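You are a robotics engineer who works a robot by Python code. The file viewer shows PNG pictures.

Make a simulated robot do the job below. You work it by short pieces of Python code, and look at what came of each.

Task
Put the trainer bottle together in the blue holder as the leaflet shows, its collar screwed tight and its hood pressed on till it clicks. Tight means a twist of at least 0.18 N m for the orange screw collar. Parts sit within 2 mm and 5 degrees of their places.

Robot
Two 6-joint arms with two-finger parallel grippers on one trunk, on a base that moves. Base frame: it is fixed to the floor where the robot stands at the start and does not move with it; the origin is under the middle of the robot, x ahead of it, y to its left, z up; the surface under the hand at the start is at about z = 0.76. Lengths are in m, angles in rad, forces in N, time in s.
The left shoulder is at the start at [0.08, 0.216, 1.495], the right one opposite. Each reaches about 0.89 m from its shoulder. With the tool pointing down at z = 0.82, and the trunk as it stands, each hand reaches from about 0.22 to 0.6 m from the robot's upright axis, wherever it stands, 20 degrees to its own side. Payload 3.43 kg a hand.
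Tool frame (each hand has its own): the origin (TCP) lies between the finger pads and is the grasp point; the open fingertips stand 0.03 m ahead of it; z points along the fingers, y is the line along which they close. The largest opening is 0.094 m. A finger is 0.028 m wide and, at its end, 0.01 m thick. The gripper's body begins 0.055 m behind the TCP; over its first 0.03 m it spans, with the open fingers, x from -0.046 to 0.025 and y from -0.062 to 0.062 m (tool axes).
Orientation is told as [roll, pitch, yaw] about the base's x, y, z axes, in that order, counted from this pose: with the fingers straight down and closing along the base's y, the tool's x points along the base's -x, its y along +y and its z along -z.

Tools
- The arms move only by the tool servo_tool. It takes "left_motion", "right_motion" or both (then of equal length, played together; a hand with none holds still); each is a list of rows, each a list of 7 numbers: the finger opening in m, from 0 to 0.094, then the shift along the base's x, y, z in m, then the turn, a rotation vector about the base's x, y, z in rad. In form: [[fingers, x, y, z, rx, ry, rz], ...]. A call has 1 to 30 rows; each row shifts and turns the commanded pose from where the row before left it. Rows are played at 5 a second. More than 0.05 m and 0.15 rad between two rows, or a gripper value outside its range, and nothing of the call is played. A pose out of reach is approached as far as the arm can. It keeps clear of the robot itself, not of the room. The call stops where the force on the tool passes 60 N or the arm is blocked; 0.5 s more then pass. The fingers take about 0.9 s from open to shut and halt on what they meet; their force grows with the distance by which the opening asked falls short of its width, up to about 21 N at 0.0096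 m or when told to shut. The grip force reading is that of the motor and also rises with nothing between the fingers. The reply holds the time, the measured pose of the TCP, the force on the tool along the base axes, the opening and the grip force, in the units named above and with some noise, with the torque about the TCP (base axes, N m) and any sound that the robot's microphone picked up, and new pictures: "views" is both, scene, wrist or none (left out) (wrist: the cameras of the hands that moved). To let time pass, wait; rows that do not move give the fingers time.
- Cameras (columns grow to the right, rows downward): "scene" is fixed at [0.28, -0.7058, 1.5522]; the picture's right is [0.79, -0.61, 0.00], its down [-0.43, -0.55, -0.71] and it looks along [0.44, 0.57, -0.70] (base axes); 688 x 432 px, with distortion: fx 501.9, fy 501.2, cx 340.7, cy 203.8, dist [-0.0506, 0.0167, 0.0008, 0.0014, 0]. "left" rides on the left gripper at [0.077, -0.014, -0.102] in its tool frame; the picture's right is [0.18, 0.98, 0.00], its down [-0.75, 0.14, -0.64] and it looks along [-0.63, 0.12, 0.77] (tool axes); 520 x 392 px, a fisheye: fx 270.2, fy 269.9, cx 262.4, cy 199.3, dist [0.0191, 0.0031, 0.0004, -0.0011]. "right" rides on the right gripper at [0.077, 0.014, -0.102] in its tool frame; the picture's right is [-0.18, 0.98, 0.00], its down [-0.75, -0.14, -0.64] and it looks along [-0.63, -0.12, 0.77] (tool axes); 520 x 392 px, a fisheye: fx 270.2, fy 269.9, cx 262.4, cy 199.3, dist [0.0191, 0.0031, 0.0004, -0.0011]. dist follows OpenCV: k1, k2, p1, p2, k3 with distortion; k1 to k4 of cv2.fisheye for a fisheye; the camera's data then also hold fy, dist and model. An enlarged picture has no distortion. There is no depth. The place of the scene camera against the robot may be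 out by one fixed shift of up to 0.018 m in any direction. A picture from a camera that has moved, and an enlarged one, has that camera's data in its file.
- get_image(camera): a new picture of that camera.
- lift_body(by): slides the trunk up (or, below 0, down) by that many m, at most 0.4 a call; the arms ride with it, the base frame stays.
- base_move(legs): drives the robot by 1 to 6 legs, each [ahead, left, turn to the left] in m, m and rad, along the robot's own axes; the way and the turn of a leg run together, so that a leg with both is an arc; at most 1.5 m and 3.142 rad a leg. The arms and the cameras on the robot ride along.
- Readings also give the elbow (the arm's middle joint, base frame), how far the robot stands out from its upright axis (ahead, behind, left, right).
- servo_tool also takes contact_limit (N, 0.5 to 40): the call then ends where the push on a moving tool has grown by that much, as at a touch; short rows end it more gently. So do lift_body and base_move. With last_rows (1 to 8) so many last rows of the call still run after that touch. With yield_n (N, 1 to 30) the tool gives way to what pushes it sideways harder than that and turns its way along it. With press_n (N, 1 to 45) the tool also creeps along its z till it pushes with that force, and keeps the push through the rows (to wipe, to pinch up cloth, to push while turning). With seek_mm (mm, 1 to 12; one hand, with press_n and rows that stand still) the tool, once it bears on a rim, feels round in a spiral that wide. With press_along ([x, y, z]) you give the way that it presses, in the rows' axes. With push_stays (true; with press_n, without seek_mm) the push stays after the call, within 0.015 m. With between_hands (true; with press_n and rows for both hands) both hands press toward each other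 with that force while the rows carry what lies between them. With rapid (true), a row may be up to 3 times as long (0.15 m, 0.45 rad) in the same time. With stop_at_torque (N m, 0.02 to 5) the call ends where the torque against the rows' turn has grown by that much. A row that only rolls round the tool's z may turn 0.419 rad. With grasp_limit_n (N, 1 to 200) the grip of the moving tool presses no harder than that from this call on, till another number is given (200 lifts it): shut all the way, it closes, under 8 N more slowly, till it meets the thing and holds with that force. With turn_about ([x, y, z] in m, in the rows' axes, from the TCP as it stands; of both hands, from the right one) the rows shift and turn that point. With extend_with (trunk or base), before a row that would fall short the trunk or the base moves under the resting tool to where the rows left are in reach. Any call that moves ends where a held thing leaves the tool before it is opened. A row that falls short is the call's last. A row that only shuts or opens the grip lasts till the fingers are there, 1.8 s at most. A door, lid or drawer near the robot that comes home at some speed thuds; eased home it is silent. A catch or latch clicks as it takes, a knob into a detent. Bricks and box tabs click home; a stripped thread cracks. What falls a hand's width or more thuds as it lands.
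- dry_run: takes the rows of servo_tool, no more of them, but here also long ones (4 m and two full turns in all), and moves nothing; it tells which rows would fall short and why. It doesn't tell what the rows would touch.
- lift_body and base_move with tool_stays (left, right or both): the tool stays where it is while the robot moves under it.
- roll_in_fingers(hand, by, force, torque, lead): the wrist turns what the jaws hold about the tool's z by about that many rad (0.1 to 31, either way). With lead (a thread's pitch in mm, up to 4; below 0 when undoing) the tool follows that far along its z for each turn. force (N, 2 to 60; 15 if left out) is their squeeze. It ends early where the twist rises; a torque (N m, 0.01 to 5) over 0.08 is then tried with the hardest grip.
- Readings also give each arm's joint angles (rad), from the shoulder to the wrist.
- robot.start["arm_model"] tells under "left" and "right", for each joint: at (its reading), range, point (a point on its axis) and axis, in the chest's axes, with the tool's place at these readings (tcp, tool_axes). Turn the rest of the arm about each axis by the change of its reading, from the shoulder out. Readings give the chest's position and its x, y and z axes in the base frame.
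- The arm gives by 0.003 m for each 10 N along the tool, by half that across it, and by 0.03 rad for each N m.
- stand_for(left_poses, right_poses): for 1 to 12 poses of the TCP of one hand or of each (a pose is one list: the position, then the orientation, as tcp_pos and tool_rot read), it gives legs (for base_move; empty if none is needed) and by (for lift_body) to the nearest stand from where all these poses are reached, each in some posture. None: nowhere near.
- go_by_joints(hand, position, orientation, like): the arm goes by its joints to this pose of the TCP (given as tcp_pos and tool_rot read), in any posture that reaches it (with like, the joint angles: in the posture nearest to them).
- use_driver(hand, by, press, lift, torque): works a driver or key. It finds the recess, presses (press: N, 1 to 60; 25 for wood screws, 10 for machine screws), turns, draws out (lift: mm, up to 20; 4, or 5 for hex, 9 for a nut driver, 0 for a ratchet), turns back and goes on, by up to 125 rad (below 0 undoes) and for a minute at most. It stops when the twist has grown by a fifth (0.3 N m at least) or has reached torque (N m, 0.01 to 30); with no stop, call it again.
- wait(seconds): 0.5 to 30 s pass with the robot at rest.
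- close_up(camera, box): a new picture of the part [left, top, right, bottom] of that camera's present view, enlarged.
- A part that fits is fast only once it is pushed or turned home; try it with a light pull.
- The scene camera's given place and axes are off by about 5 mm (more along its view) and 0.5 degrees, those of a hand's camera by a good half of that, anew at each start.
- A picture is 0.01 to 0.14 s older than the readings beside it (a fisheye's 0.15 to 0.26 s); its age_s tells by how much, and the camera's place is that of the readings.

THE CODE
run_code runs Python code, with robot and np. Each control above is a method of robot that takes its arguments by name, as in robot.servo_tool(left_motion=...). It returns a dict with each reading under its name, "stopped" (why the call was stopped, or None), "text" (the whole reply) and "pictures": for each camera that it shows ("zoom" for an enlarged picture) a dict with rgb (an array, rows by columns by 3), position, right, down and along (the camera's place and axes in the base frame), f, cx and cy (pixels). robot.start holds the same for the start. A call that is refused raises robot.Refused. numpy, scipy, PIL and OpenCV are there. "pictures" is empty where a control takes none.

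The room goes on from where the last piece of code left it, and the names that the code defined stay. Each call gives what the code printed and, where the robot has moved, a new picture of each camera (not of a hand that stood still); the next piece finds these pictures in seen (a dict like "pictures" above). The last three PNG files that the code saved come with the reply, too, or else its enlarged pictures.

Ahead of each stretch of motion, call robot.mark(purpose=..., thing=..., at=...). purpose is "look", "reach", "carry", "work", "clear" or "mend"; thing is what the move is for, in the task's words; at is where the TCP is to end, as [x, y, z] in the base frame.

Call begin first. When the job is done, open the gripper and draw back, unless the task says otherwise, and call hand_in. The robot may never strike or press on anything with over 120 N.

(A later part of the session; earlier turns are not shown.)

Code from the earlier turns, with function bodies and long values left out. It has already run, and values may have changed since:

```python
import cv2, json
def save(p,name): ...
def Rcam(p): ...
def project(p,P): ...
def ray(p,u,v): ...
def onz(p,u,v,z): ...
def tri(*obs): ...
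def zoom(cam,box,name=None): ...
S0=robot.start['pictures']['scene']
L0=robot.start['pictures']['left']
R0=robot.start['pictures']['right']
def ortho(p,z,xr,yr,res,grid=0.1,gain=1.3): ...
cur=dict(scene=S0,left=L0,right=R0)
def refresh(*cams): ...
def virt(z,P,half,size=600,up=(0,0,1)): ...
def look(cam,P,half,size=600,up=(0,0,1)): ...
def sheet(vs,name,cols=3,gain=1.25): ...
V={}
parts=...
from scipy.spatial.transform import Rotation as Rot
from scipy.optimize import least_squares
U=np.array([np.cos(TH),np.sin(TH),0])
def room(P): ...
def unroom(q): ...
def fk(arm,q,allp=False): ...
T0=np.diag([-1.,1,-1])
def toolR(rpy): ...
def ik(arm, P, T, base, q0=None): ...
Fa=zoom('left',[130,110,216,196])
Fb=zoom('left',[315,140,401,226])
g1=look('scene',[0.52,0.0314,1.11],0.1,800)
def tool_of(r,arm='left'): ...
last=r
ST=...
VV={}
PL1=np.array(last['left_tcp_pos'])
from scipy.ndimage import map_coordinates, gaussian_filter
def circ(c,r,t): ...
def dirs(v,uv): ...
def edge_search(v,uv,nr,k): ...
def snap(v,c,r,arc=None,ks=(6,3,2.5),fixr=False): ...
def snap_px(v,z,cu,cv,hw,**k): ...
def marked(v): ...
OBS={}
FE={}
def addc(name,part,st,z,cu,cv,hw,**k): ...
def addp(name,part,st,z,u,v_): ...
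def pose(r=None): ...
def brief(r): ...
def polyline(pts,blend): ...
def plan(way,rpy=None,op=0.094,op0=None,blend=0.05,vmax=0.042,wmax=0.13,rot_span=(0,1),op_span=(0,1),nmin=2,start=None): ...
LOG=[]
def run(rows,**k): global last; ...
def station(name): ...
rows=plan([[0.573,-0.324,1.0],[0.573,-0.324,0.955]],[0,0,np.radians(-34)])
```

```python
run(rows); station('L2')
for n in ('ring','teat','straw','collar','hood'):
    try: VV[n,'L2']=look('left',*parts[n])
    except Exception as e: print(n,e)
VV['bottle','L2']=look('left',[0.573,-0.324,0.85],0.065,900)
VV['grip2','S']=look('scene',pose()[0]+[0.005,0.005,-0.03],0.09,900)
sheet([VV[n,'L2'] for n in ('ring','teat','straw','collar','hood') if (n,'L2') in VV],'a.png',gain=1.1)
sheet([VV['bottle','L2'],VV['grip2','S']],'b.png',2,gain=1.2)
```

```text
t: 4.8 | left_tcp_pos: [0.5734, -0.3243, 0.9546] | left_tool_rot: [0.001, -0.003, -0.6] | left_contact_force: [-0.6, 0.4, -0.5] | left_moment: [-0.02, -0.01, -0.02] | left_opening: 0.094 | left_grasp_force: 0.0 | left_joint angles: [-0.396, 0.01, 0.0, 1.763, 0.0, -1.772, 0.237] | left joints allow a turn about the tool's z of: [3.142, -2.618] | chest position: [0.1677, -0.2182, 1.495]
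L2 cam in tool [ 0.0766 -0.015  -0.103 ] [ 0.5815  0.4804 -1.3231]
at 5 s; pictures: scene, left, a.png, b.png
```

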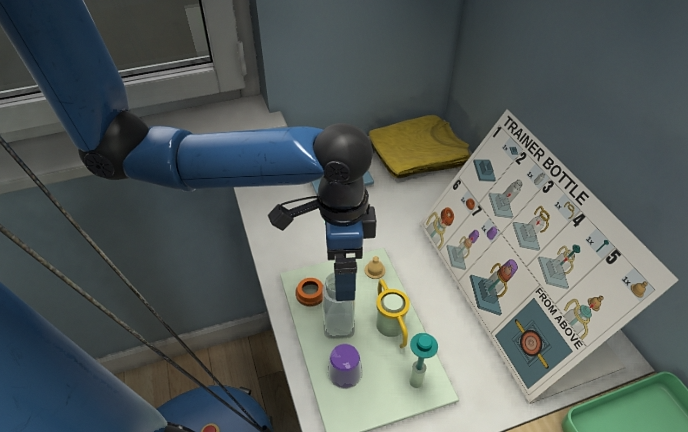

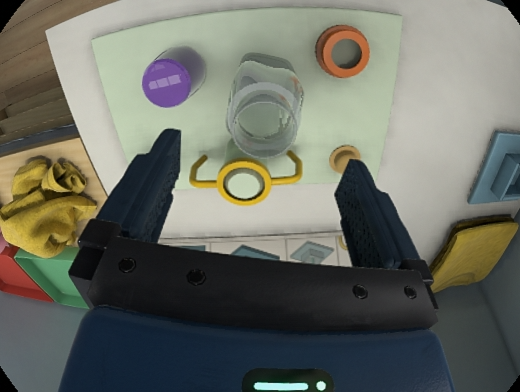

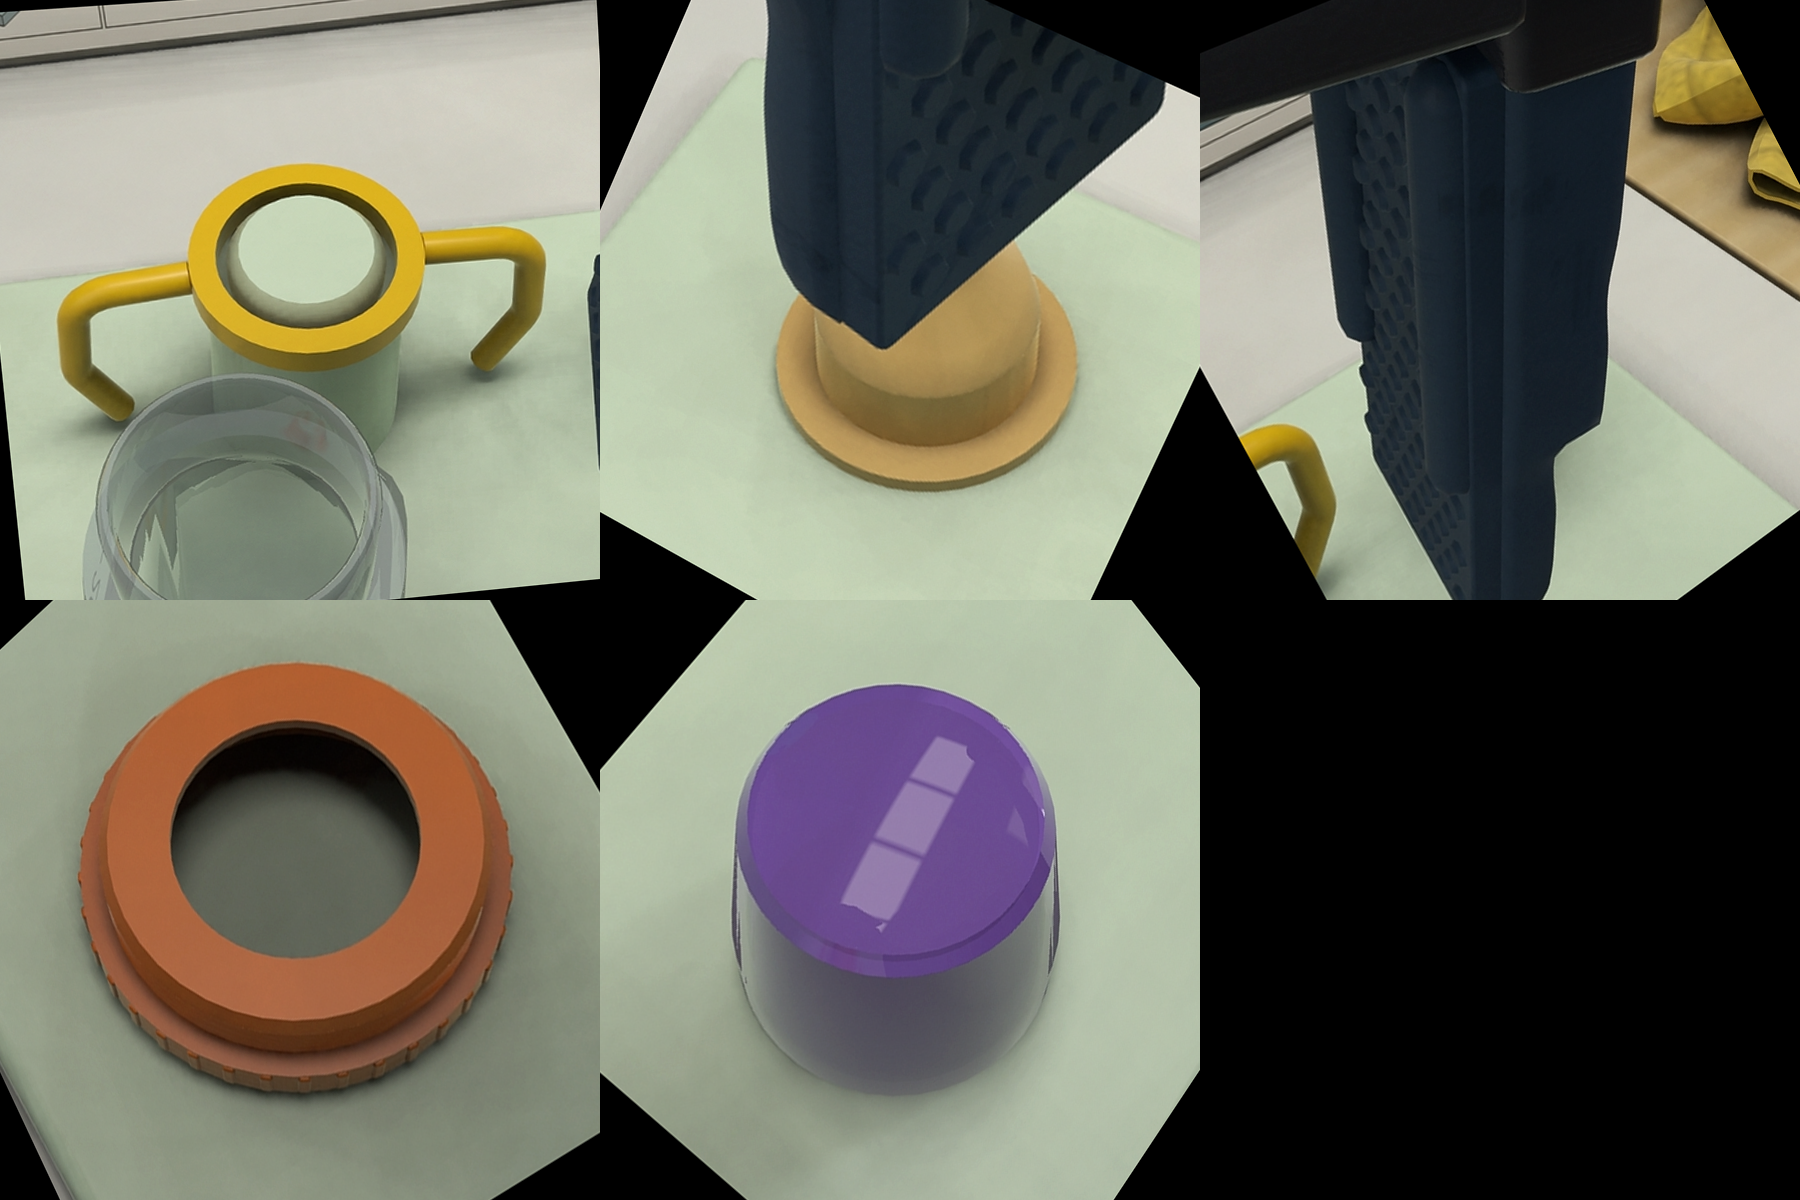

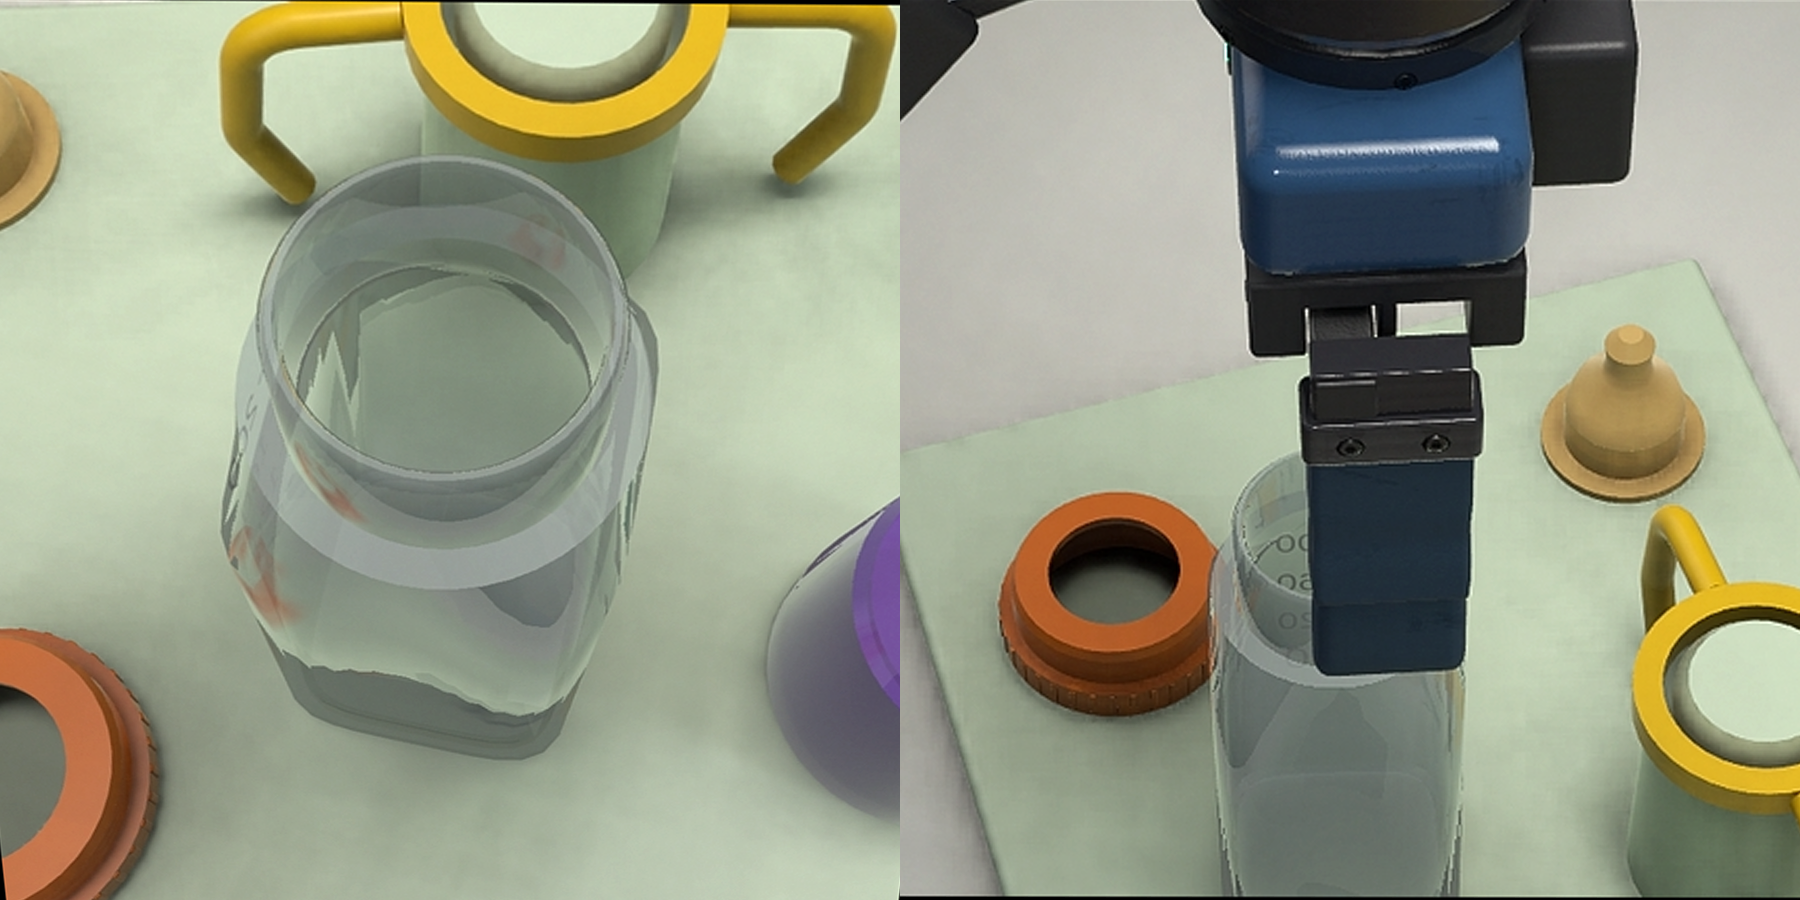

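```python
scr=[zoom('left',[u-43,v-43,u+43,v+43]) for u,v in ((127,265),(197,277),(360,292),(411,292))]
sheet(scr,'a.png',4,3.5)
addc('post','ring','L2',0.836,307,249,68); addc('ringin','ring','L2',0.835,307,256,91)
addc('teatfl','teat','L2',0.765,326,364,150,arc=[(150,390)])
addc('collarin','collar','L2',0.78,295,239,124); addc('hoodtop','hood','L2',0.82,296,220,148)
addc('neck','bottle','L2',0.897,443,318,181,arc=[(200,340)])
addc('ledge','bottle','L2',0.87,443,398,208,arc=[(170,370)])
addc('ledge','bottle','L0',0.87,314,181,107,arc=[(170,370)])
addc('ledge','bottle','S',0.87,283,215,102,arc=[(170,370)])
VV['neck','L2']=look('left',[0.571,-0.322,0.888],0.032,900)
sheet([marked(VV['bottle','L2']),VV['neck','L2']],'b.png',2,gain=1.2)
```

```text
post L2 [ 0.6489 -0.3784  0.836 ] 0.0164 172
ringin L2 [ 0.6482 -0.378   0.835 ] 0.02194 180
teatfl L2 [ 0.7086 -0.2661  0.765 ] 0.02151 114
collarin L2 [ 0.5743 -0.2317  0.78  ] 0.01643 177
hoodtop L2 [ 0.5239 -0.4005  0.82  ] 0.02243 178
neck L2 [ 0.5707 -0.3225  0.897 ] 0.0199 53
ledge L2 [ 0.5735 -0.3233  0.87  ] 0.02766 48
ledge L0 [ 0.5722 -0.3287  0.87  ] 0.02671 99
ledge S [ 0.5797 -0.3125  0.87  ] 0.02636 94
at 5 s; pictures: b.png
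```

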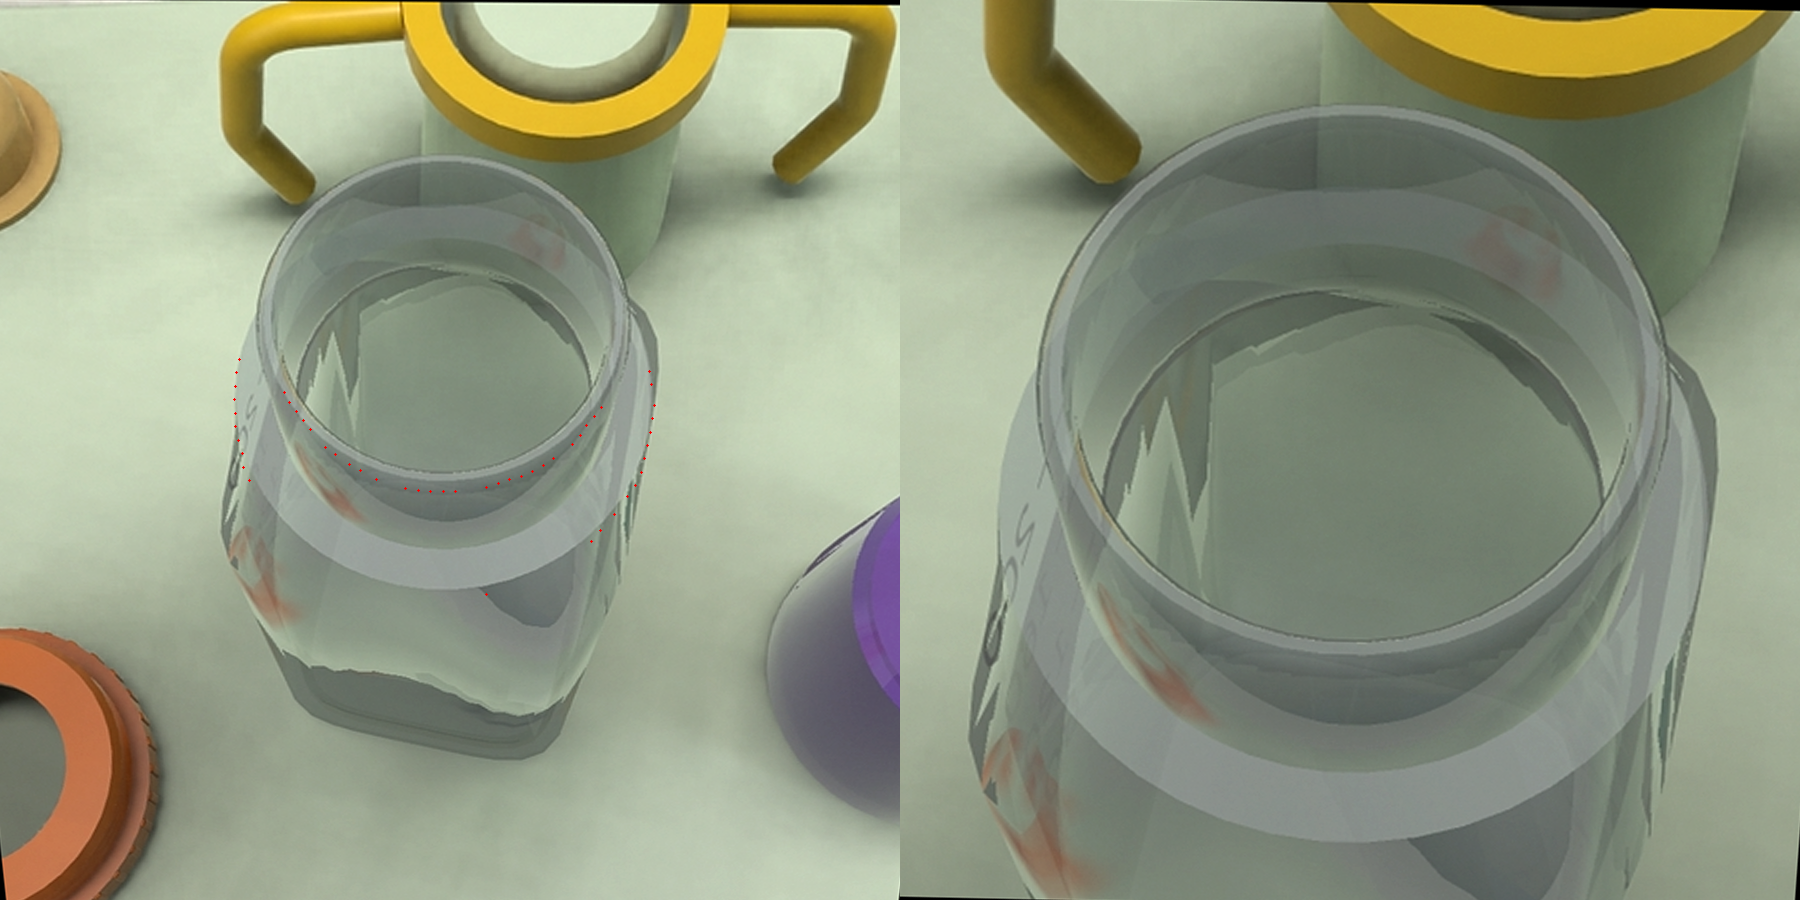

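View /workdir/runs/start0/a.png

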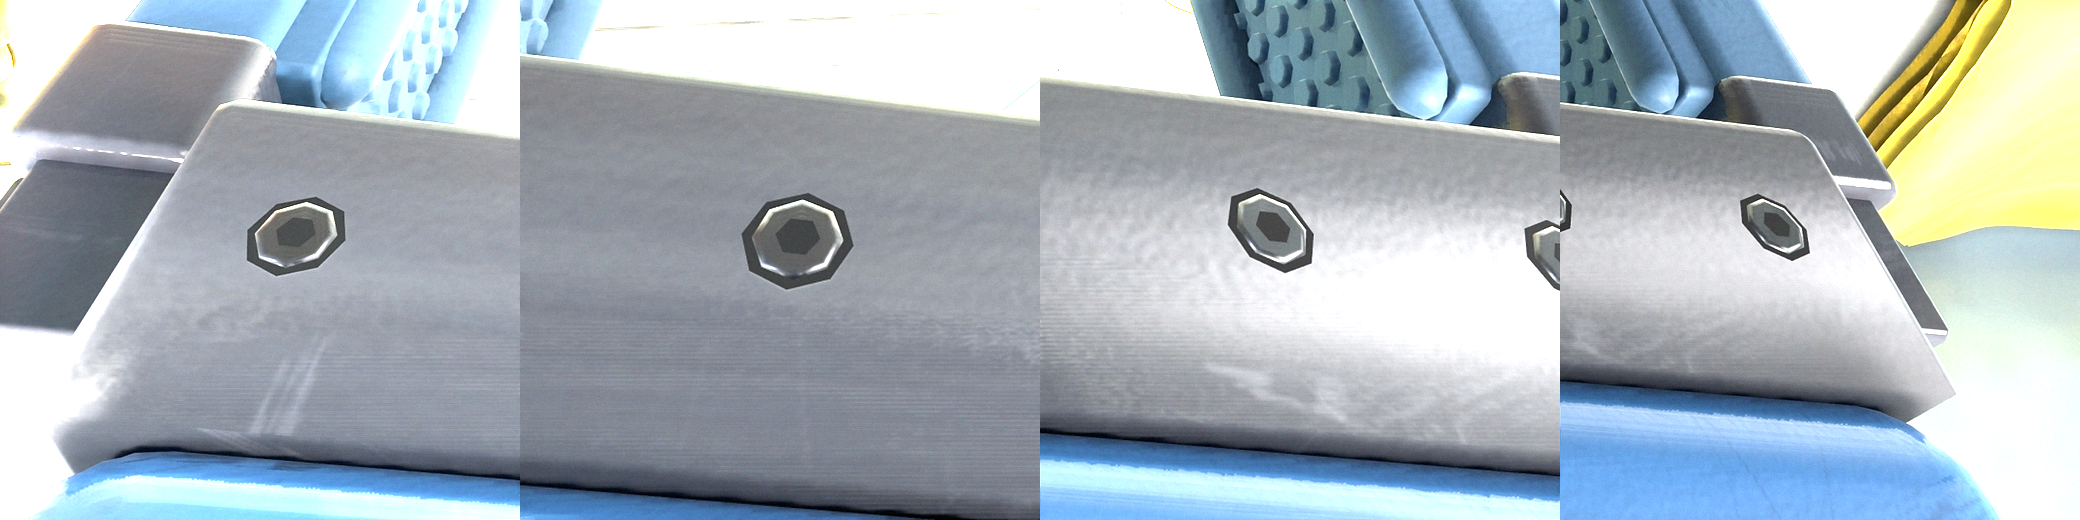

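```python
def addm(name,part,st,pts):
    v=VV[part,st]; OBS[name,st]=('c',dirs(v,pts))
v=VV['neck','L2']
def fit_pts(v,z,pts):
    d=dirs(v,pts); o=v['position']; Q=o+d*((z-o[2])/d[:,2:])
    s=least_squares(lambda x:np.hypot(Q[:,0]-x[0],Q[:,1]-x[1])-x[2],[*Q[:,:2].mean(0),0.02],x_scale=1e-3); return np.r_[s.x[:2],z],s.x[2]
c,r_=fit_pts(v,0.897,[(147,380),(760,375),(455,107),(452,655)]); c,r_,E=snap(v,c,r_,ks=(3,2.5)); OBS['neck','L2']=('c',dirs(v,E)); print(c,r_,len(E))
c,r_=fit_pts(v,0.872,[(101,500),(803,500),(452,842),(200,742),(700,742)]); c,r_,E=snap(v,c,r_,arc=[(205,335)]); OBS['ledge','L2']=('c',dirs(v,E)); print(c,r_,len(E))
# nominal mount (camera in tool) from the mean over stations
def mount():
    ts=[];qs=[]
    for s_,d in ST.items():
        if d['cam']=='left':
            P,T=tool_of(d['read']); ts.append(T.T@(d['pic']['position']-P)); qs.append(Rcam(d['pic'])@T)
    return np.mean(ts,0),Rot.from_matrix(np.array(qs)).mean().as_matrix()
print(mount())
a_=np.array([-0.6303,0.1180,0.7673]); a_/=np.linalg.norm(a_); r_=np.array([a_[1],-a_[0],0]); r_/=np.linalg.norm(r_)
MR=np.array([r_,np.cross(a_,r_),a_]); MT=np.array([0.077,-0.0144,-0.102]); print(MR)
def ortho_R(p): return Rot.from_matrix(Rcam(p)).as_matrix()
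def tool_from_pic(p):
    T=ortho_R(p).T@MR; return np.array(p['position'])-T@MT,T
for s_ in ('L0','L1','L2'):
    P,T=tool_from_pic(ST[s_]['pic']); print(s_,P,Rot.from_matrix(T@T0).as_euler('xyz'),ST[s_]['read']['left_tcp_pos'],ST[s_]['read']['left_tool_rot'])
# tool-fixed observations: (feature, station of the hand, camera station, dir)
TOBS=[]
def addt(n,hs,cs,v,uv): TOBS.append((n,hs,cs,dirs(v,uv)[0]))
for n,uv in zip(('p-2','p-1','p+1','p+2'),((296,233),(277,237),(231,227),(216,225))): addt(n,'L2','L2',scr[('p-2','p-1','p+1','p+2').index(n)],uv)
for n,F,uv in (('t+-',Fa,(487,230)),('t--',Fa,(491,572)),('t++',Fb,(294,203)),('t-+',Fb,(156,497))): addt(n,'L0','L0',F,(np.array(uv)+0.5)/1.5-0.5)
for hs,v,d in (('L0',g1,{'s+':(532,475),'s-':(592,464),'p+2':(338,241),'p+1':(359,270),'p-1':(410,346),'p-2':(434,383),'t++':(371,529),'t-+':(467,512)}),
               ('L1',VV['grip1','S'],{'s+':(422,354),'s-':(485,331),'p+2':(141,46),'p+1':(174,89),'p-1':(261,205),'p-2':(298,256),'t++':(182,304),'t-+':(279,269)}),
               ('L2',VV['grip2','S'],{'s+':(450,447),'s-':(536,443)})):
    for n,uv in d.items(): addt(n,hs,'S',v,uv)
TP0=np.array([0.025,0.02,0.04,-0.063, 0.008,0.062,-0.05, 0.0135,0.047,0.03,0.0]); TPS=np.array([1,5,5,5, 3,2,5, 1,0.7,0.5,0.2])*1e-3
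def tpoint(n,tp):
    sg=lambda ch:1 if ch=='+' else -1
    if n[0]=='p': return np.array([tp[0],sg(n[1])*tp[int(n[2])],tp[3]])
    if n[0]=='s': return np.array([sg(n[1])*tp[4]+tp[10],-tp[5],tp[6]])
    return np.array([sg(n[1])*tp[7],sg(n[2])*tp[8],tp[9]])
CAL={c:np.zeros(6) for c in ('scene','left','right')}; DS={}; TP=TP0.copy()
def true_cam(st,cal=None,ds=None):
    d=ST[st]; cal=(cal or CAL)[d['cam']]; e=(ds if ds is not None else DS).get(st,np.zeros(6))
    if 'Rn' not in d: d['Rn']=ortho_R(d['pic'])
    Rn=d['Rn']; o=np.array(d['pic']['position'])
    return o+Rn.T@cal[:3]+e[:3], Rot.from_rotvec(Rn.T@cal[3:]+e[3:]).as_matrix()
def true_tool(st,ds=None):
    d=ST[st]; e=(ds if ds is not None else DS).get(st,np.zeros(6))
    if 'tool' not in d: d['tool']=tool_from_pic(d['pic'])
    P,T=d['tool']; o=np.array(d['pic']['position']); dR=Rot.from_rotvec(e[3:]).as_matrix()
    return o+e[:3]+dR@(P-o),dR@T
def BA(sp=0.0003,sr=0.0007,verbose=True):
    global TP
    cams=list(CAL); sts=sorted({s for (_,s) in OBS if s!='S'}|{t[1] for t in TOBS}); fes=sorted({f for f,_ in OBS})
    x0=np.concatenate([CAL[c] for c in cams]+[DS.get(s,np.zeros(6)) for s in sts]+[TP]+[FE[f] for f in fes]); FE0={f:FE[f].copy() for f in fes}
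    def unpack(x):
        i=0;cal={};ds={};fe={}
        for c in cams: cal[c]=x[i:i+6]; i+=6
        for s in sts: ds[s]=x[i:i+6]; i+=6
        tp=x[i:i+len(TP0)]; i+=len(TP0)
        for f in fes: fe[f]=x[i:i+len(FE[f])]; i+=len(FE[f])
        return cal,ds,tp,fe
    sub={k:(kind,d[np.linspace(0,len(d)-1,min(len(d),16)).astype(int)]) for k,(kind,d) in OBS.items()}
    def res(x,rep=None):
        cal,ds,tp,fe=unpack(x); out=[]
        C={s:true_cam(s,cal,ds) for s in sts+['S']}
        for (f,s),(kind,d) in sub.items():
            o,dR=C[s]; d=d@dR.T; F=fe[f]
            if kind=='c':
                Q=o+d*((F[2]-o[2])/d[:,2:]); e=np.hypot(Q[:,0]-F[0],Q[:,1]-F[1])-F[3]; out.append(e/0.00025)
            else:
                e=np.cross(F-o,d[0]); out.append(e/0.0003)
            if rep is not None: rep[f,s]=round(float(np.sqrt((e**2).mean())*1000),2)
        TT={}
        for n,hs,cs,d in TOBS:
            if hs not in TT: TT[hs]=true_tool(hs,ds)
            P,T=TT[hs]; o,dR=C[cs]; e=np.cross(P+T@tpoint(n,tp)-o,dR@d); out.append(e/(0.0003 if cs=='S' else 0.0001))
            if rep is not None: rep[n,hs,cs]=round(float(np.linalg.norm(e)*1000),2)
        for c in cams: out.append(cal[c]/(np.r_[[0.012]*3,[0.008]*3] if c=='scene' else np.r_[[0.003]*3,[0.005]*3]))
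        for s in sts: out.append(ds[s]/np.r_[[sp]*3,[sr]*3])
        out.append((tp-TP0)/TPS)
        for f in fes: out.append((fe[f]-FE0[f])/0.05)
        return np.concatenate(out)
    s=least_squares(res,x0,x_scale=1e-3,loss='soft_l1',f_scale=2,max_nfev=25)
    cal,ds,TP,fe=unpack(s.x); CAL.update(cal); DS.update(ds); FE.update(fe)
    sd=unpack(np.sqrt(np.diag(np.linalg.inv(s.jac.T@s.jac))))
    rep={}; res(s.x,rep); print('cost',s.cost)
    for c in cams: print(c,cal[c]*1000,'+-',(sd[0][c]*1000).round(1))
    if verbose:
        for t in sts: print(t,(ds[t]*1000).round(2))
        print('tool',TP*1000)
        for f in fes: print(f,fe[f],(sd[3][f]*1000).round(2))
    print({k:e for k,e in rep.items() if e>0.3})
BA()
```

```text
[ 0.5729 -0.3231  0.897 ] 0.020804631307214126 156
[ 0.5738 -0.3234  0.872 ] 0.027318259661089687 61
(array([ 0.0769, -0.0148, -0.1019]), array([[ 0.185 ,  0.9827, -0.0004],
       [-0.7535,  0.1415, -0.642 ],
       [-0.6309,  0.1191,  0.7667]]))
[[ 0.184   0.9829  0.    ]
 [-0.7542  0.1412 -0.6413]
 [-0.6303  0.118   0.7673]]
L0 [0.5308 0.0312 1.0695] [ 0.0006 -0.0005  0.    ] [0.5307, 0.0314, 1.0705] [0.0, -0.001, -0.001]
L1 [ 0.6607 -0.4146  1.0703] [-0.0018 -0.0008 -0.4387] [0.6609, -0.4142, 1.0705] [-0.002, 0.001, -0.438]
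L2 [ 0.5736 -0.3248  0.9558] [ 0.002  -0.0042 -0.5974] [0.5734, -0.3243, 0.9546] [0.001, -0.003, -0.6]
cost 158.54793008924818
scene [ 1.5996  6.6701 -1.8346 -0.3463 -9.1301 -0.1498] +- [0.9 0.8 1.  0.9 1.1 1. ]
left [-0.9807 -4.4865  0.0778  1.2113  1.0137 -2.5348] +- [0.1 0.4 0.5 1.3 0.8 0.7]
right [ 4.1591 -1.0552  0.7326  4.1885  2.5167  1.495 ] +- [0.5 0.7 0.7 1.8 1.2 1.1]
L0 [ 0.6  -0.19  0.31 -1.93  0.63 -0.39]
L1 [-0.11 -0.14  0.31 -0.08 -0.53 -0.25]
L2 [-0.37  0.32 -1.25  0.31 -0.2   6.8 ]
R0 [ 0.    0.03 -0.01  0.07  0.06  0.01]
tool [ 24.2256  21.4519  39.1158 -63.5044   7.5174  62.3434 -48.0827  13.7255  47.515   29.9122  -0.0861]
bFR [ 0.841  -0.025   0.7749] [1.04 1.05 1.27]
bNL [0.7976 0.0663 0.7739] [0.82 0.64 0.95]
bNR [ 0.7743 -0.0016  0.7746] [0.63 0.53 0.84]
collarin [ 0.566  -0.2331  0.7883  0.0157] [0.41 0.28 0.71 0.04]
hoodtop [ 0.5202 -0.3969  0.8219  0.0219] [0.4  0.31 0.72 0.04]
ledge [ 0.5662 -0.3203  0.8776  0.0259] [0.34 0.26 0.67 0.07]
neck [ 0.566  -0.3205  0.8996  0.0196] [0.33 0.26 0.66 0.05]
post [ 0.6414 -0.3738  0.8378  0.0159] [0.39 0.3  0.7  0.03]
ringin [ 0.6414 -0.3738  0.8357  0.0214] [0.39 0.3  0.7  0.04]
strawdisc [ 0.6025 -0.4817  0.8847  0.0206] [0.39 0.36 0.7  0.05]
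strawtop [ 0.6025 -0.4815  0.8969  0.0089] [0.38 0.35 0.69 0.04]
tFL [0.8636 0.0425 0.8037] [0.74 0.61 0.86]
tFR [ 0.8418 -0.0238  0.8031] [0.66 0.52 0.82]
tNL [0.7969 0.0658 0.8034] [0.67 0.61 0.84]
tNR [ 0.7748 -0.0011  0.803 ] [0.61 0.52 0.81]
teatfl [ 0.6976 -0.2642  0.7704  0.0205] [0.46 0.31 0.73 0.04]
teattop [ 0.6977 -0.2642  0.8087  0.003 ] [0.42 0.29 0.7  0.04]
{('strawdisc', 'S'): 0.37, ('teatfl', 'L2'): 0.51, ('p-1', 'L0', 'S'): 0.59, ('p-2', 'L0', 'S'): 0.33, ('t-+', 'L1', 'S'): 0.39, ('s+', 'L2', 'S'): 0.41, ('s-', 'L2', 'S'): 0.31}
at 5 s; pictures: none, as the robot has not moved
```

```python
BA(0.001,0.004)
p=robot.get_image(camera='left')['pictures']['left']; print({k:v for k,v in p.items() if k!='rgb'}); print({k:v for k,v in seen['left'].items() if k!='rgb'})
print(VV['ring','L2']['src'])
v=look('left',*parts['ring']); print(snap_px(v,0.836,307,249,68)[:2])
v=look('left',*parts['collar']); print(snap_px(v,0.78,295,239,124)[:2])
```

```text
cost 125.88417031898635
scene [ 0.5524  6.1895 -0.4469 -0.9396 -7.7621  0.1378] +- [1.5 1.3 2.3 1.5 1.9 1.8]
left [-0.8255 -4.696   0.4763  0.0644 -0.094  -1.3553] +- [0.2 0.5 0.6 2.1 1.  0.9]
right [ 4.2261 -0.8682  0.7075  2.3336  0.7343  1.1052] +- [1.3 1.3 1.3 3.4 3.3 3.3]
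L0 [ 1.31 -0.53  0.23 -3.56  1.84 -0.39]
L1 [-0.48 -0.06  0.77 -0.47  0.33  0.21]
L2 [-0.7   0.22 -0.88 -0.34 -0.63  8.05]
R0 [ 0.05  0.39 -0.12  1.07  1.3  -0.24]
tool [ 24.3241  21.359   38.9538 -63.2716   7.5102  61.795  -47.518   13.6985  47.3646  29.8653  -0.0746]
bFR [ 0.8407 -0.0261  0.7754] [1.51 1.51 1.61]
bNL [0.7974 0.0648 0.7745] [1.37 1.34 1.4 ]
bNR [ 0.7741 -0.0028  0.7752] [1.19 1.17 1.29]
collarin [ 0.5661 -0.2336  0.7889  0.0156] [0.84 0.74 1.07 0.05]
hoodtop [ 0.5202 -0.3969  0.8227  0.0218] [0.87 0.83 1.04 0.07]
ledge [ 0.5662 -0.3205  0.8781  0.0259] [0.77 0.71 0.95 0.09]
neck [ 0.5659 -0.3206  0.9001  0.0196] [0.76 0.7  0.92 0.07]
post [ 0.6411 -0.374   0.8385  0.0159] [0.84 0.82 1.02 0.05]
ringin [ 0.6411 -0.374   0.8365  0.0214] [0.85 0.82 1.03 0.07]
strawdisc [ 0.6022 -0.4815  0.8854  0.0205] [0.88 0.96 0.99 0.07]
strawtop [ 0.6022 -0.4813  0.8976  0.0089] [0.87 0.95 0.98 0.05]
tFL [0.8632 0.041  0.8043] [1.38 1.35 1.32]
tFR [ 0.8414 -0.025   0.8037] [1.26 1.19 1.26]
tNL [0.7968 0.0644 0.8039] [1.28 1.32 1.28]
tNR [ 0.7747 -0.0023  0.8036] [1.16 1.16 1.23]
teatfl [ 0.6973 -0.2647  0.7712  0.0205] [0.92 0.83 1.14 0.07]
teattop [ 0.6975 -0.2647  0.8094  0.003 ] [0.88 0.81 1.07 0.04]
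{('strawdisc', 'S'): 0.37, ('teatfl', 'L2'): 0.49, ('p-1', 'L0', 'S'): 0.49, ('p-2', 'L0', 'S'): 0.37, ('s-', 'L1', 'S'): 0.32, ('t-+', 'L1', 'S'): 0.33, ('s+', 'L2', 'S'): 0.47, ('s-', 'L2', 'S'): 0.34}
{'position': array([ 0.5014, -0.2933,  1.0574]), 'right': array([0.4007, 0.9162, 0.0012]), 'down': array([ 0.7001, -0.3071,  0.6448]), 'along': array([ 0.5911, -0.2575, -0.7644]), 'f': 270.2, 'cx': 262.4, 'cy': 199.3, 'fy': 269.9, 'dist': array([ 0.0191,  0.0031,  0.0004, -0.0011]), 'model': 'fisheye', 'age_s': 0.205}
{'position': array([ 0.5014, -0.2933,  1.0574]), 'right': array([0.4007, 0.9162, 0.0012]), 'down': array([ 0.7001, -0.3071,  0.6448]), 'along': array([ 0.5911, -0.2575, -0.7644]), 'f': 270.2, 'cx': 262.4, 'cy': 199.3, 'fy': 269.9, 'dist': array([ 0.0191,  0.0031,  0.0004, -0.0011]), 'model': 'fisheye', 'age_s': 0.205}
{'position': array([ 0.5014, -0.2933,  1.0574]), 'right': array([0.4007, 0.9162, 0.0012]), 'down': array([ 0.7001, -0.3071,  0.6448]), 'along': array([ 0.5911, -0.2575, -0.7644]), 'f': 969.9, 'cx': 325.0, 'cy': 356.0, 'age_s': 0.205}
(array([ 0.6489, -0.3784,  0.836 ]), np.float64(0.016397258657675846))
(array([ 0.5743, -0.2317,  0.78  ]), np.float64(0.01643377222482575))
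at 5 s; pictures: 124_zoom.png, 125_zoom.png
```

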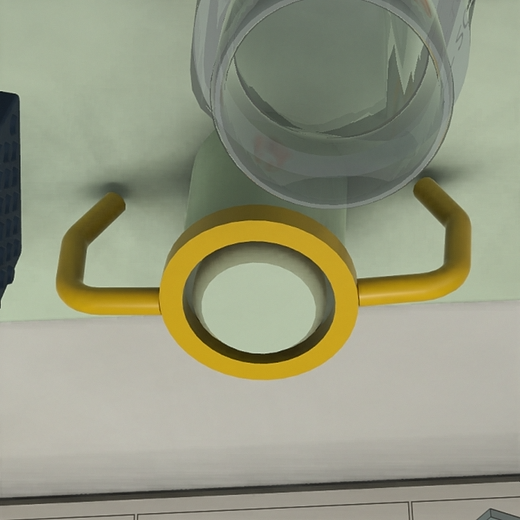

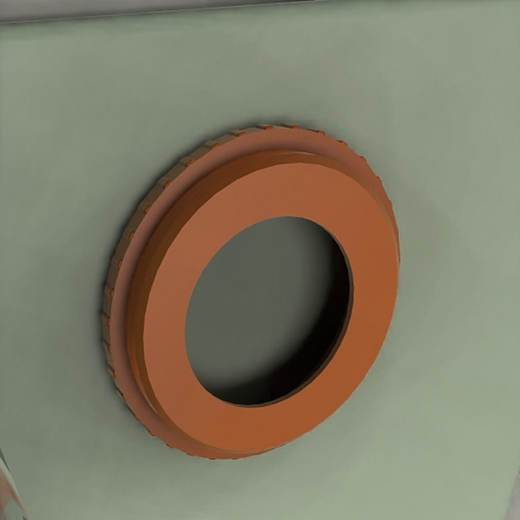

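```python
def corrected(v,st):
    o,dR=true_cam(st); w={k:x for k,x in v.items() if k!='marks'}
    w['position']=o
    for k in ('right','down','along'): w[k]=dR@v[k]
    w['nom']=v; w['st']=st
    return w
def clook(st,P,half,size=600,up=None):
    d=ST[st]; o,dR=true_cam(st); P=np.array(P,float)
    Pn=np.array(d['pic']['position'])+dR.T@(P-o)
    if up is None:
        a=(P-o)/np.linalg.norm(P-o); up=(0,0,1) if a[2]>-0.97 else np.array(d['pic']['down'])
    return corrected(look(d['cam'],Pn,half,size,up),st)
ARC={'teatfl':[(160,380)],'ledge':[(205,335)],'strawdisc':None}
def observe(st,names,ks=(9,4,2.5),k=2.0):
    out=[]
    for f in names:
        F=FE[f]
        try:
            w=clook(st,F[:3],max(F[3]*k,0.02))
            c,r,E=snap(w,F[:3],F[3],arc=ARC.get(f),ks=ks[:1],fixr=True); w['marks']=[]
            c,r,E=snap(w,c,F[3],arc=ARC.get(f),ks=ks[1:])
            OBS[f,st]=('c',dirs(w['nom'],E)); print(f,st,((c-F[:3])*1000).round(2),round((r-F[3])*1000,2),len(E)); out.append(marked(w))
        except Exception as e: print(f,'failed',e)
    return out
def rest(name):
    global last
    last=robot.wait(seconds=0.5); LOG.append(last); brief(last); station(name)
rest('L3')
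print(tool_from_pic(cur['left'])[0],Rot.from_matrix(tool_from_pic(cur['left'])[1]@T0).as_euler('xyz'))
DS['L3']=DS['L2']*0.5
ims=observe('L3',['post','ringin','collarin','hoodtop','neck','ledge','teatfl'],k=3)
sheet(ims,'a.png',3,1)
```

```text
t: 5.3 | left_tcp_pos: [0.5734, -0.3245, 0.9546] | left_tool_rot: [0.001, -0.003, -0.6] | left_contact_force: [0.0, 0.6, 0.1] | left_mean force: [-0.2, 0.09, 0.44] | left_moment: [0.0, 0.0, 0.01] | left_opening: 0.094 | left_grasp_force: 0.0 | left_joint angles: [-0.396, 0.01, 0.0, 1.763, 0.0, -1.773, 0.237] | chest position: [0.168, -0.2185, 1.4949]
L3 cam in tool [ 0.0766 -0.015  -0.103 ] [ 0.5813  0.48   -1.3238]
[ 0.5736 -0.325   0.9557] [ 0.0023 -0.0037 -0.5979]
post L3 [ 0.86 -0.74  0.  ] -0.04 172
ringin L3 [ 0.79 -0.75  0.  ] -0.03 180
collarin L3 [ 0.48 -1.25  0.  ] -0.01 180
hoodtop L3 [ 1.12 -1.06  0.  ] -0.1 179
neck L3 [ 0.12 -1.03  0.  ] -0.2 156
ledge L3 [ 0.44 -1.31  0.  ] -0.09 62
teatfl L3 [-0.6 -0.8  0. ] -0.08 104
at 5 s; pictures: scene, a.png
```

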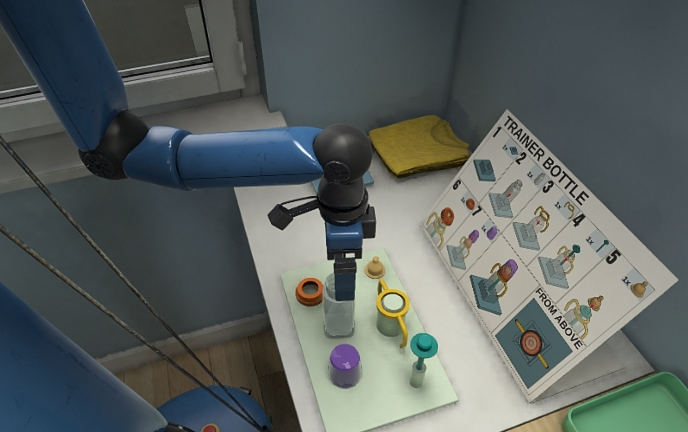

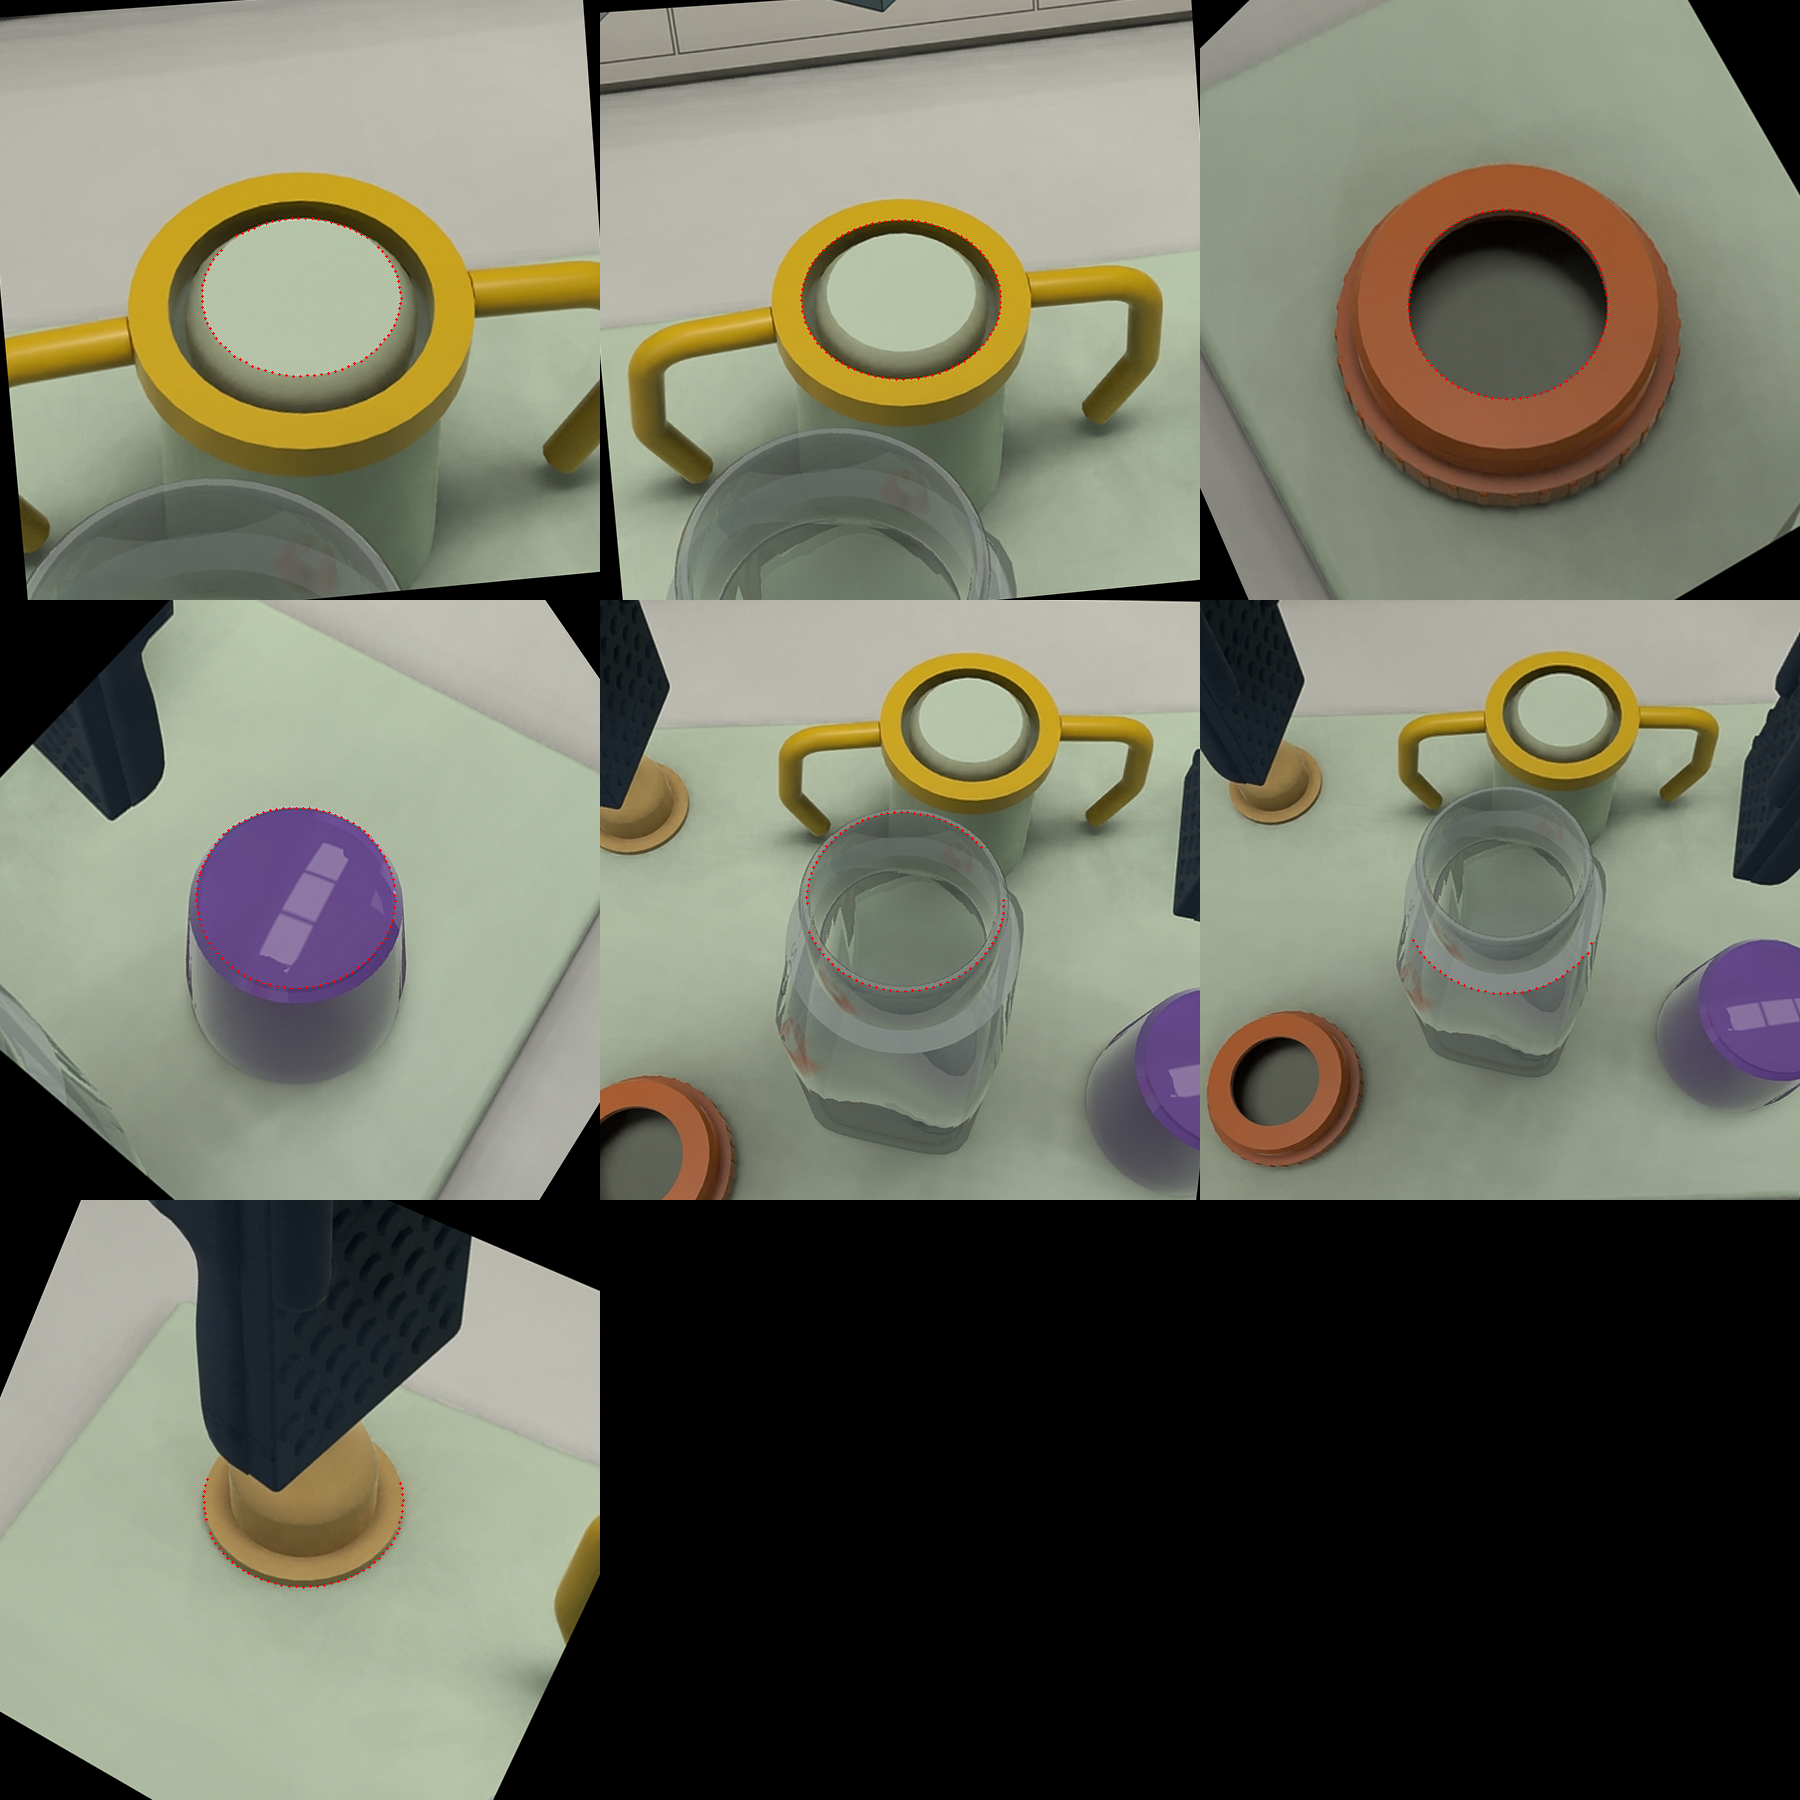

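```python
for k in [('teatfl','L2'),('teatfl','L3'),('strawdisc','S'),('neck','L3')]: OBS.pop(k,None)
BA(0.001,0.004)
def tt(st):
    P,T=true_tool(st); return P,Rot.from_matrix(T@T0).as_euler('xyz')
print('true tool',tt('L3'))
zm=FE['teatfl'][2]-0.0022
w=clook('L3',[0.56,-0.318,0.775],0.045,700); ws=corrected(VV['bottle','S'],'S'); w0=corrected(VV['bottle','L0'],'L0'); wr=corrected(VV['bottle','R0'],'R0')
def ortho_rot(v,c,yaw,half,res,grid=0.01):
    n=int(2*half/res); s=(np.arange(n)-(n-1)/2)*res; A,B_=np.meshgrid(s,s)
    ex=np.array([np.cos(yaw),np.sin(yaw),0]); ey=np.array([-np.sin(yaw),np.cos(yaw),0])
    P=np.array(c)-B_[...,None]*ex-A[...,None]*ey; uv=project(v,P).astype(np.float32)
    im=cv2.remap(v['rgb'],uv[...,0],uv[...,1],cv2.INTER_CUBIC)
    if grid:
        for g in np.arange(-int(half/grid),int(half/grid)+1):
            p=int(round((n-1)/2+g*grid/res)); col=(255,0,0) if g==0 else (255,255,0)
            if 0<=p<n: im[p,::3]=col; im[::3,p]=col
    return im
cb=np.r_[FE['ledge'][:2],zm]
sheet([ortho_rot(x,cb,np.radians(-34),0.04,0.0001) for x in (w,ws,w0,wr)],'a.png',2,1.1)
```

```text
cost 72.40143770073738
scene [ 0.5643  7.5909 -2.3475  0.6325 -7.1761 -0.4192] +- [1.4 1.3 2.3 1.4 1.8 1.7]
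left [-0.8829 -4.6049  0.3018  0.4907  0.3009 -1.4669] +- [0.2 0.4 0.6 2.  1.  0.9]
right [ 3.3209 -0.9232  0.7808  1.9221  1.376   1.3625] +- [1.2 1.2 1.3 3.4 3.3 3.3]
L0 [ 0.93 -0.63  0.43 -2.67  0.03 -0.38]
L1 [-0.49 -0.83  0.72 -0.13 -1.6  -0.06]
L2 [-0.17 -0.1  -1.06 -1.26  0.47  8.41]
L3 [-0.22  1.48 -0.   -1.53  1.83 -0.48]
R0 [ 0.04  0.33 -0.13  1.45  0.97 -0.1 ]
tool [ 24.2667  21.4038  39.0343 -63.3679   7.5199  62.4731 -47.9274  13.7131  47.4239  29.8737   0.0321]
bFR [ 0.8421 -0.0254  0.7749] [1.44 1.46 1.54]
bNL [0.7983 0.0653 0.7744] [1.27 1.29 1.31]
bNR [ 0.7751 -0.0025  0.775 ] [1.08 1.12 1.19]
collarin [ 0.5664 -0.2338  0.7884  0.0157] [0.71 0.69 0.99 0.05]
hoodtop [ 0.5205 -0.3976  0.822   0.0219] [0.74 0.78 0.96 0.07]
ledge [ 0.5665 -0.321   0.8777  0.0259] [0.64 0.66 0.87 0.09]
neck [ 0.5662 -0.3211  0.8998  0.0196] [0.63 0.66 0.85 0.07]
post [ 0.6417 -0.3745  0.8381  0.0159] [0.72 0.77 0.94 0.05]
ringin [ 0.6417 -0.3746  0.836   0.0214] [0.72 0.77 0.94 0.07]
strawdisc [ 0.6026 -0.4823  0.8851  0.0205] [0.76 0.92 0.92 0.08]
strawtop [ 0.6026 -0.4822  0.8971  0.0089] [0.74 0.91 0.9  0.04]
tFL [0.8644 0.0415 0.8043] [1.29 1.29 1.22]
tFR [ 0.8425 -0.0247  0.8036] [1.17 1.13 1.16]
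tNL [0.7977 0.0649 0.8038] [1.18 1.27 1.19]
tNR [ 0.7756 -0.002   0.8035] [1.06 1.11 1.14]
teatfl [ 0.6982 -0.265   0.7708  0.0204] [0.8  0.77 1.05 0.07]
teattop [ 0.6982 -0.265   0.8091  0.003 ] [0.77 0.75 0.98 0.04]
{('tFL', 'R0'): 0.36, ('p-1', 'L0', 'S'): 0.51, ('p-2', 'L0', 'S'): 0.34, ('s+', 'L2', 'S'): 0.31}
true tool (array([ 0.5732, -0.3237,  0.9556]), array([-0.    , -0.003 , -0.5984]))
at 5 s; pictures: a.png
```

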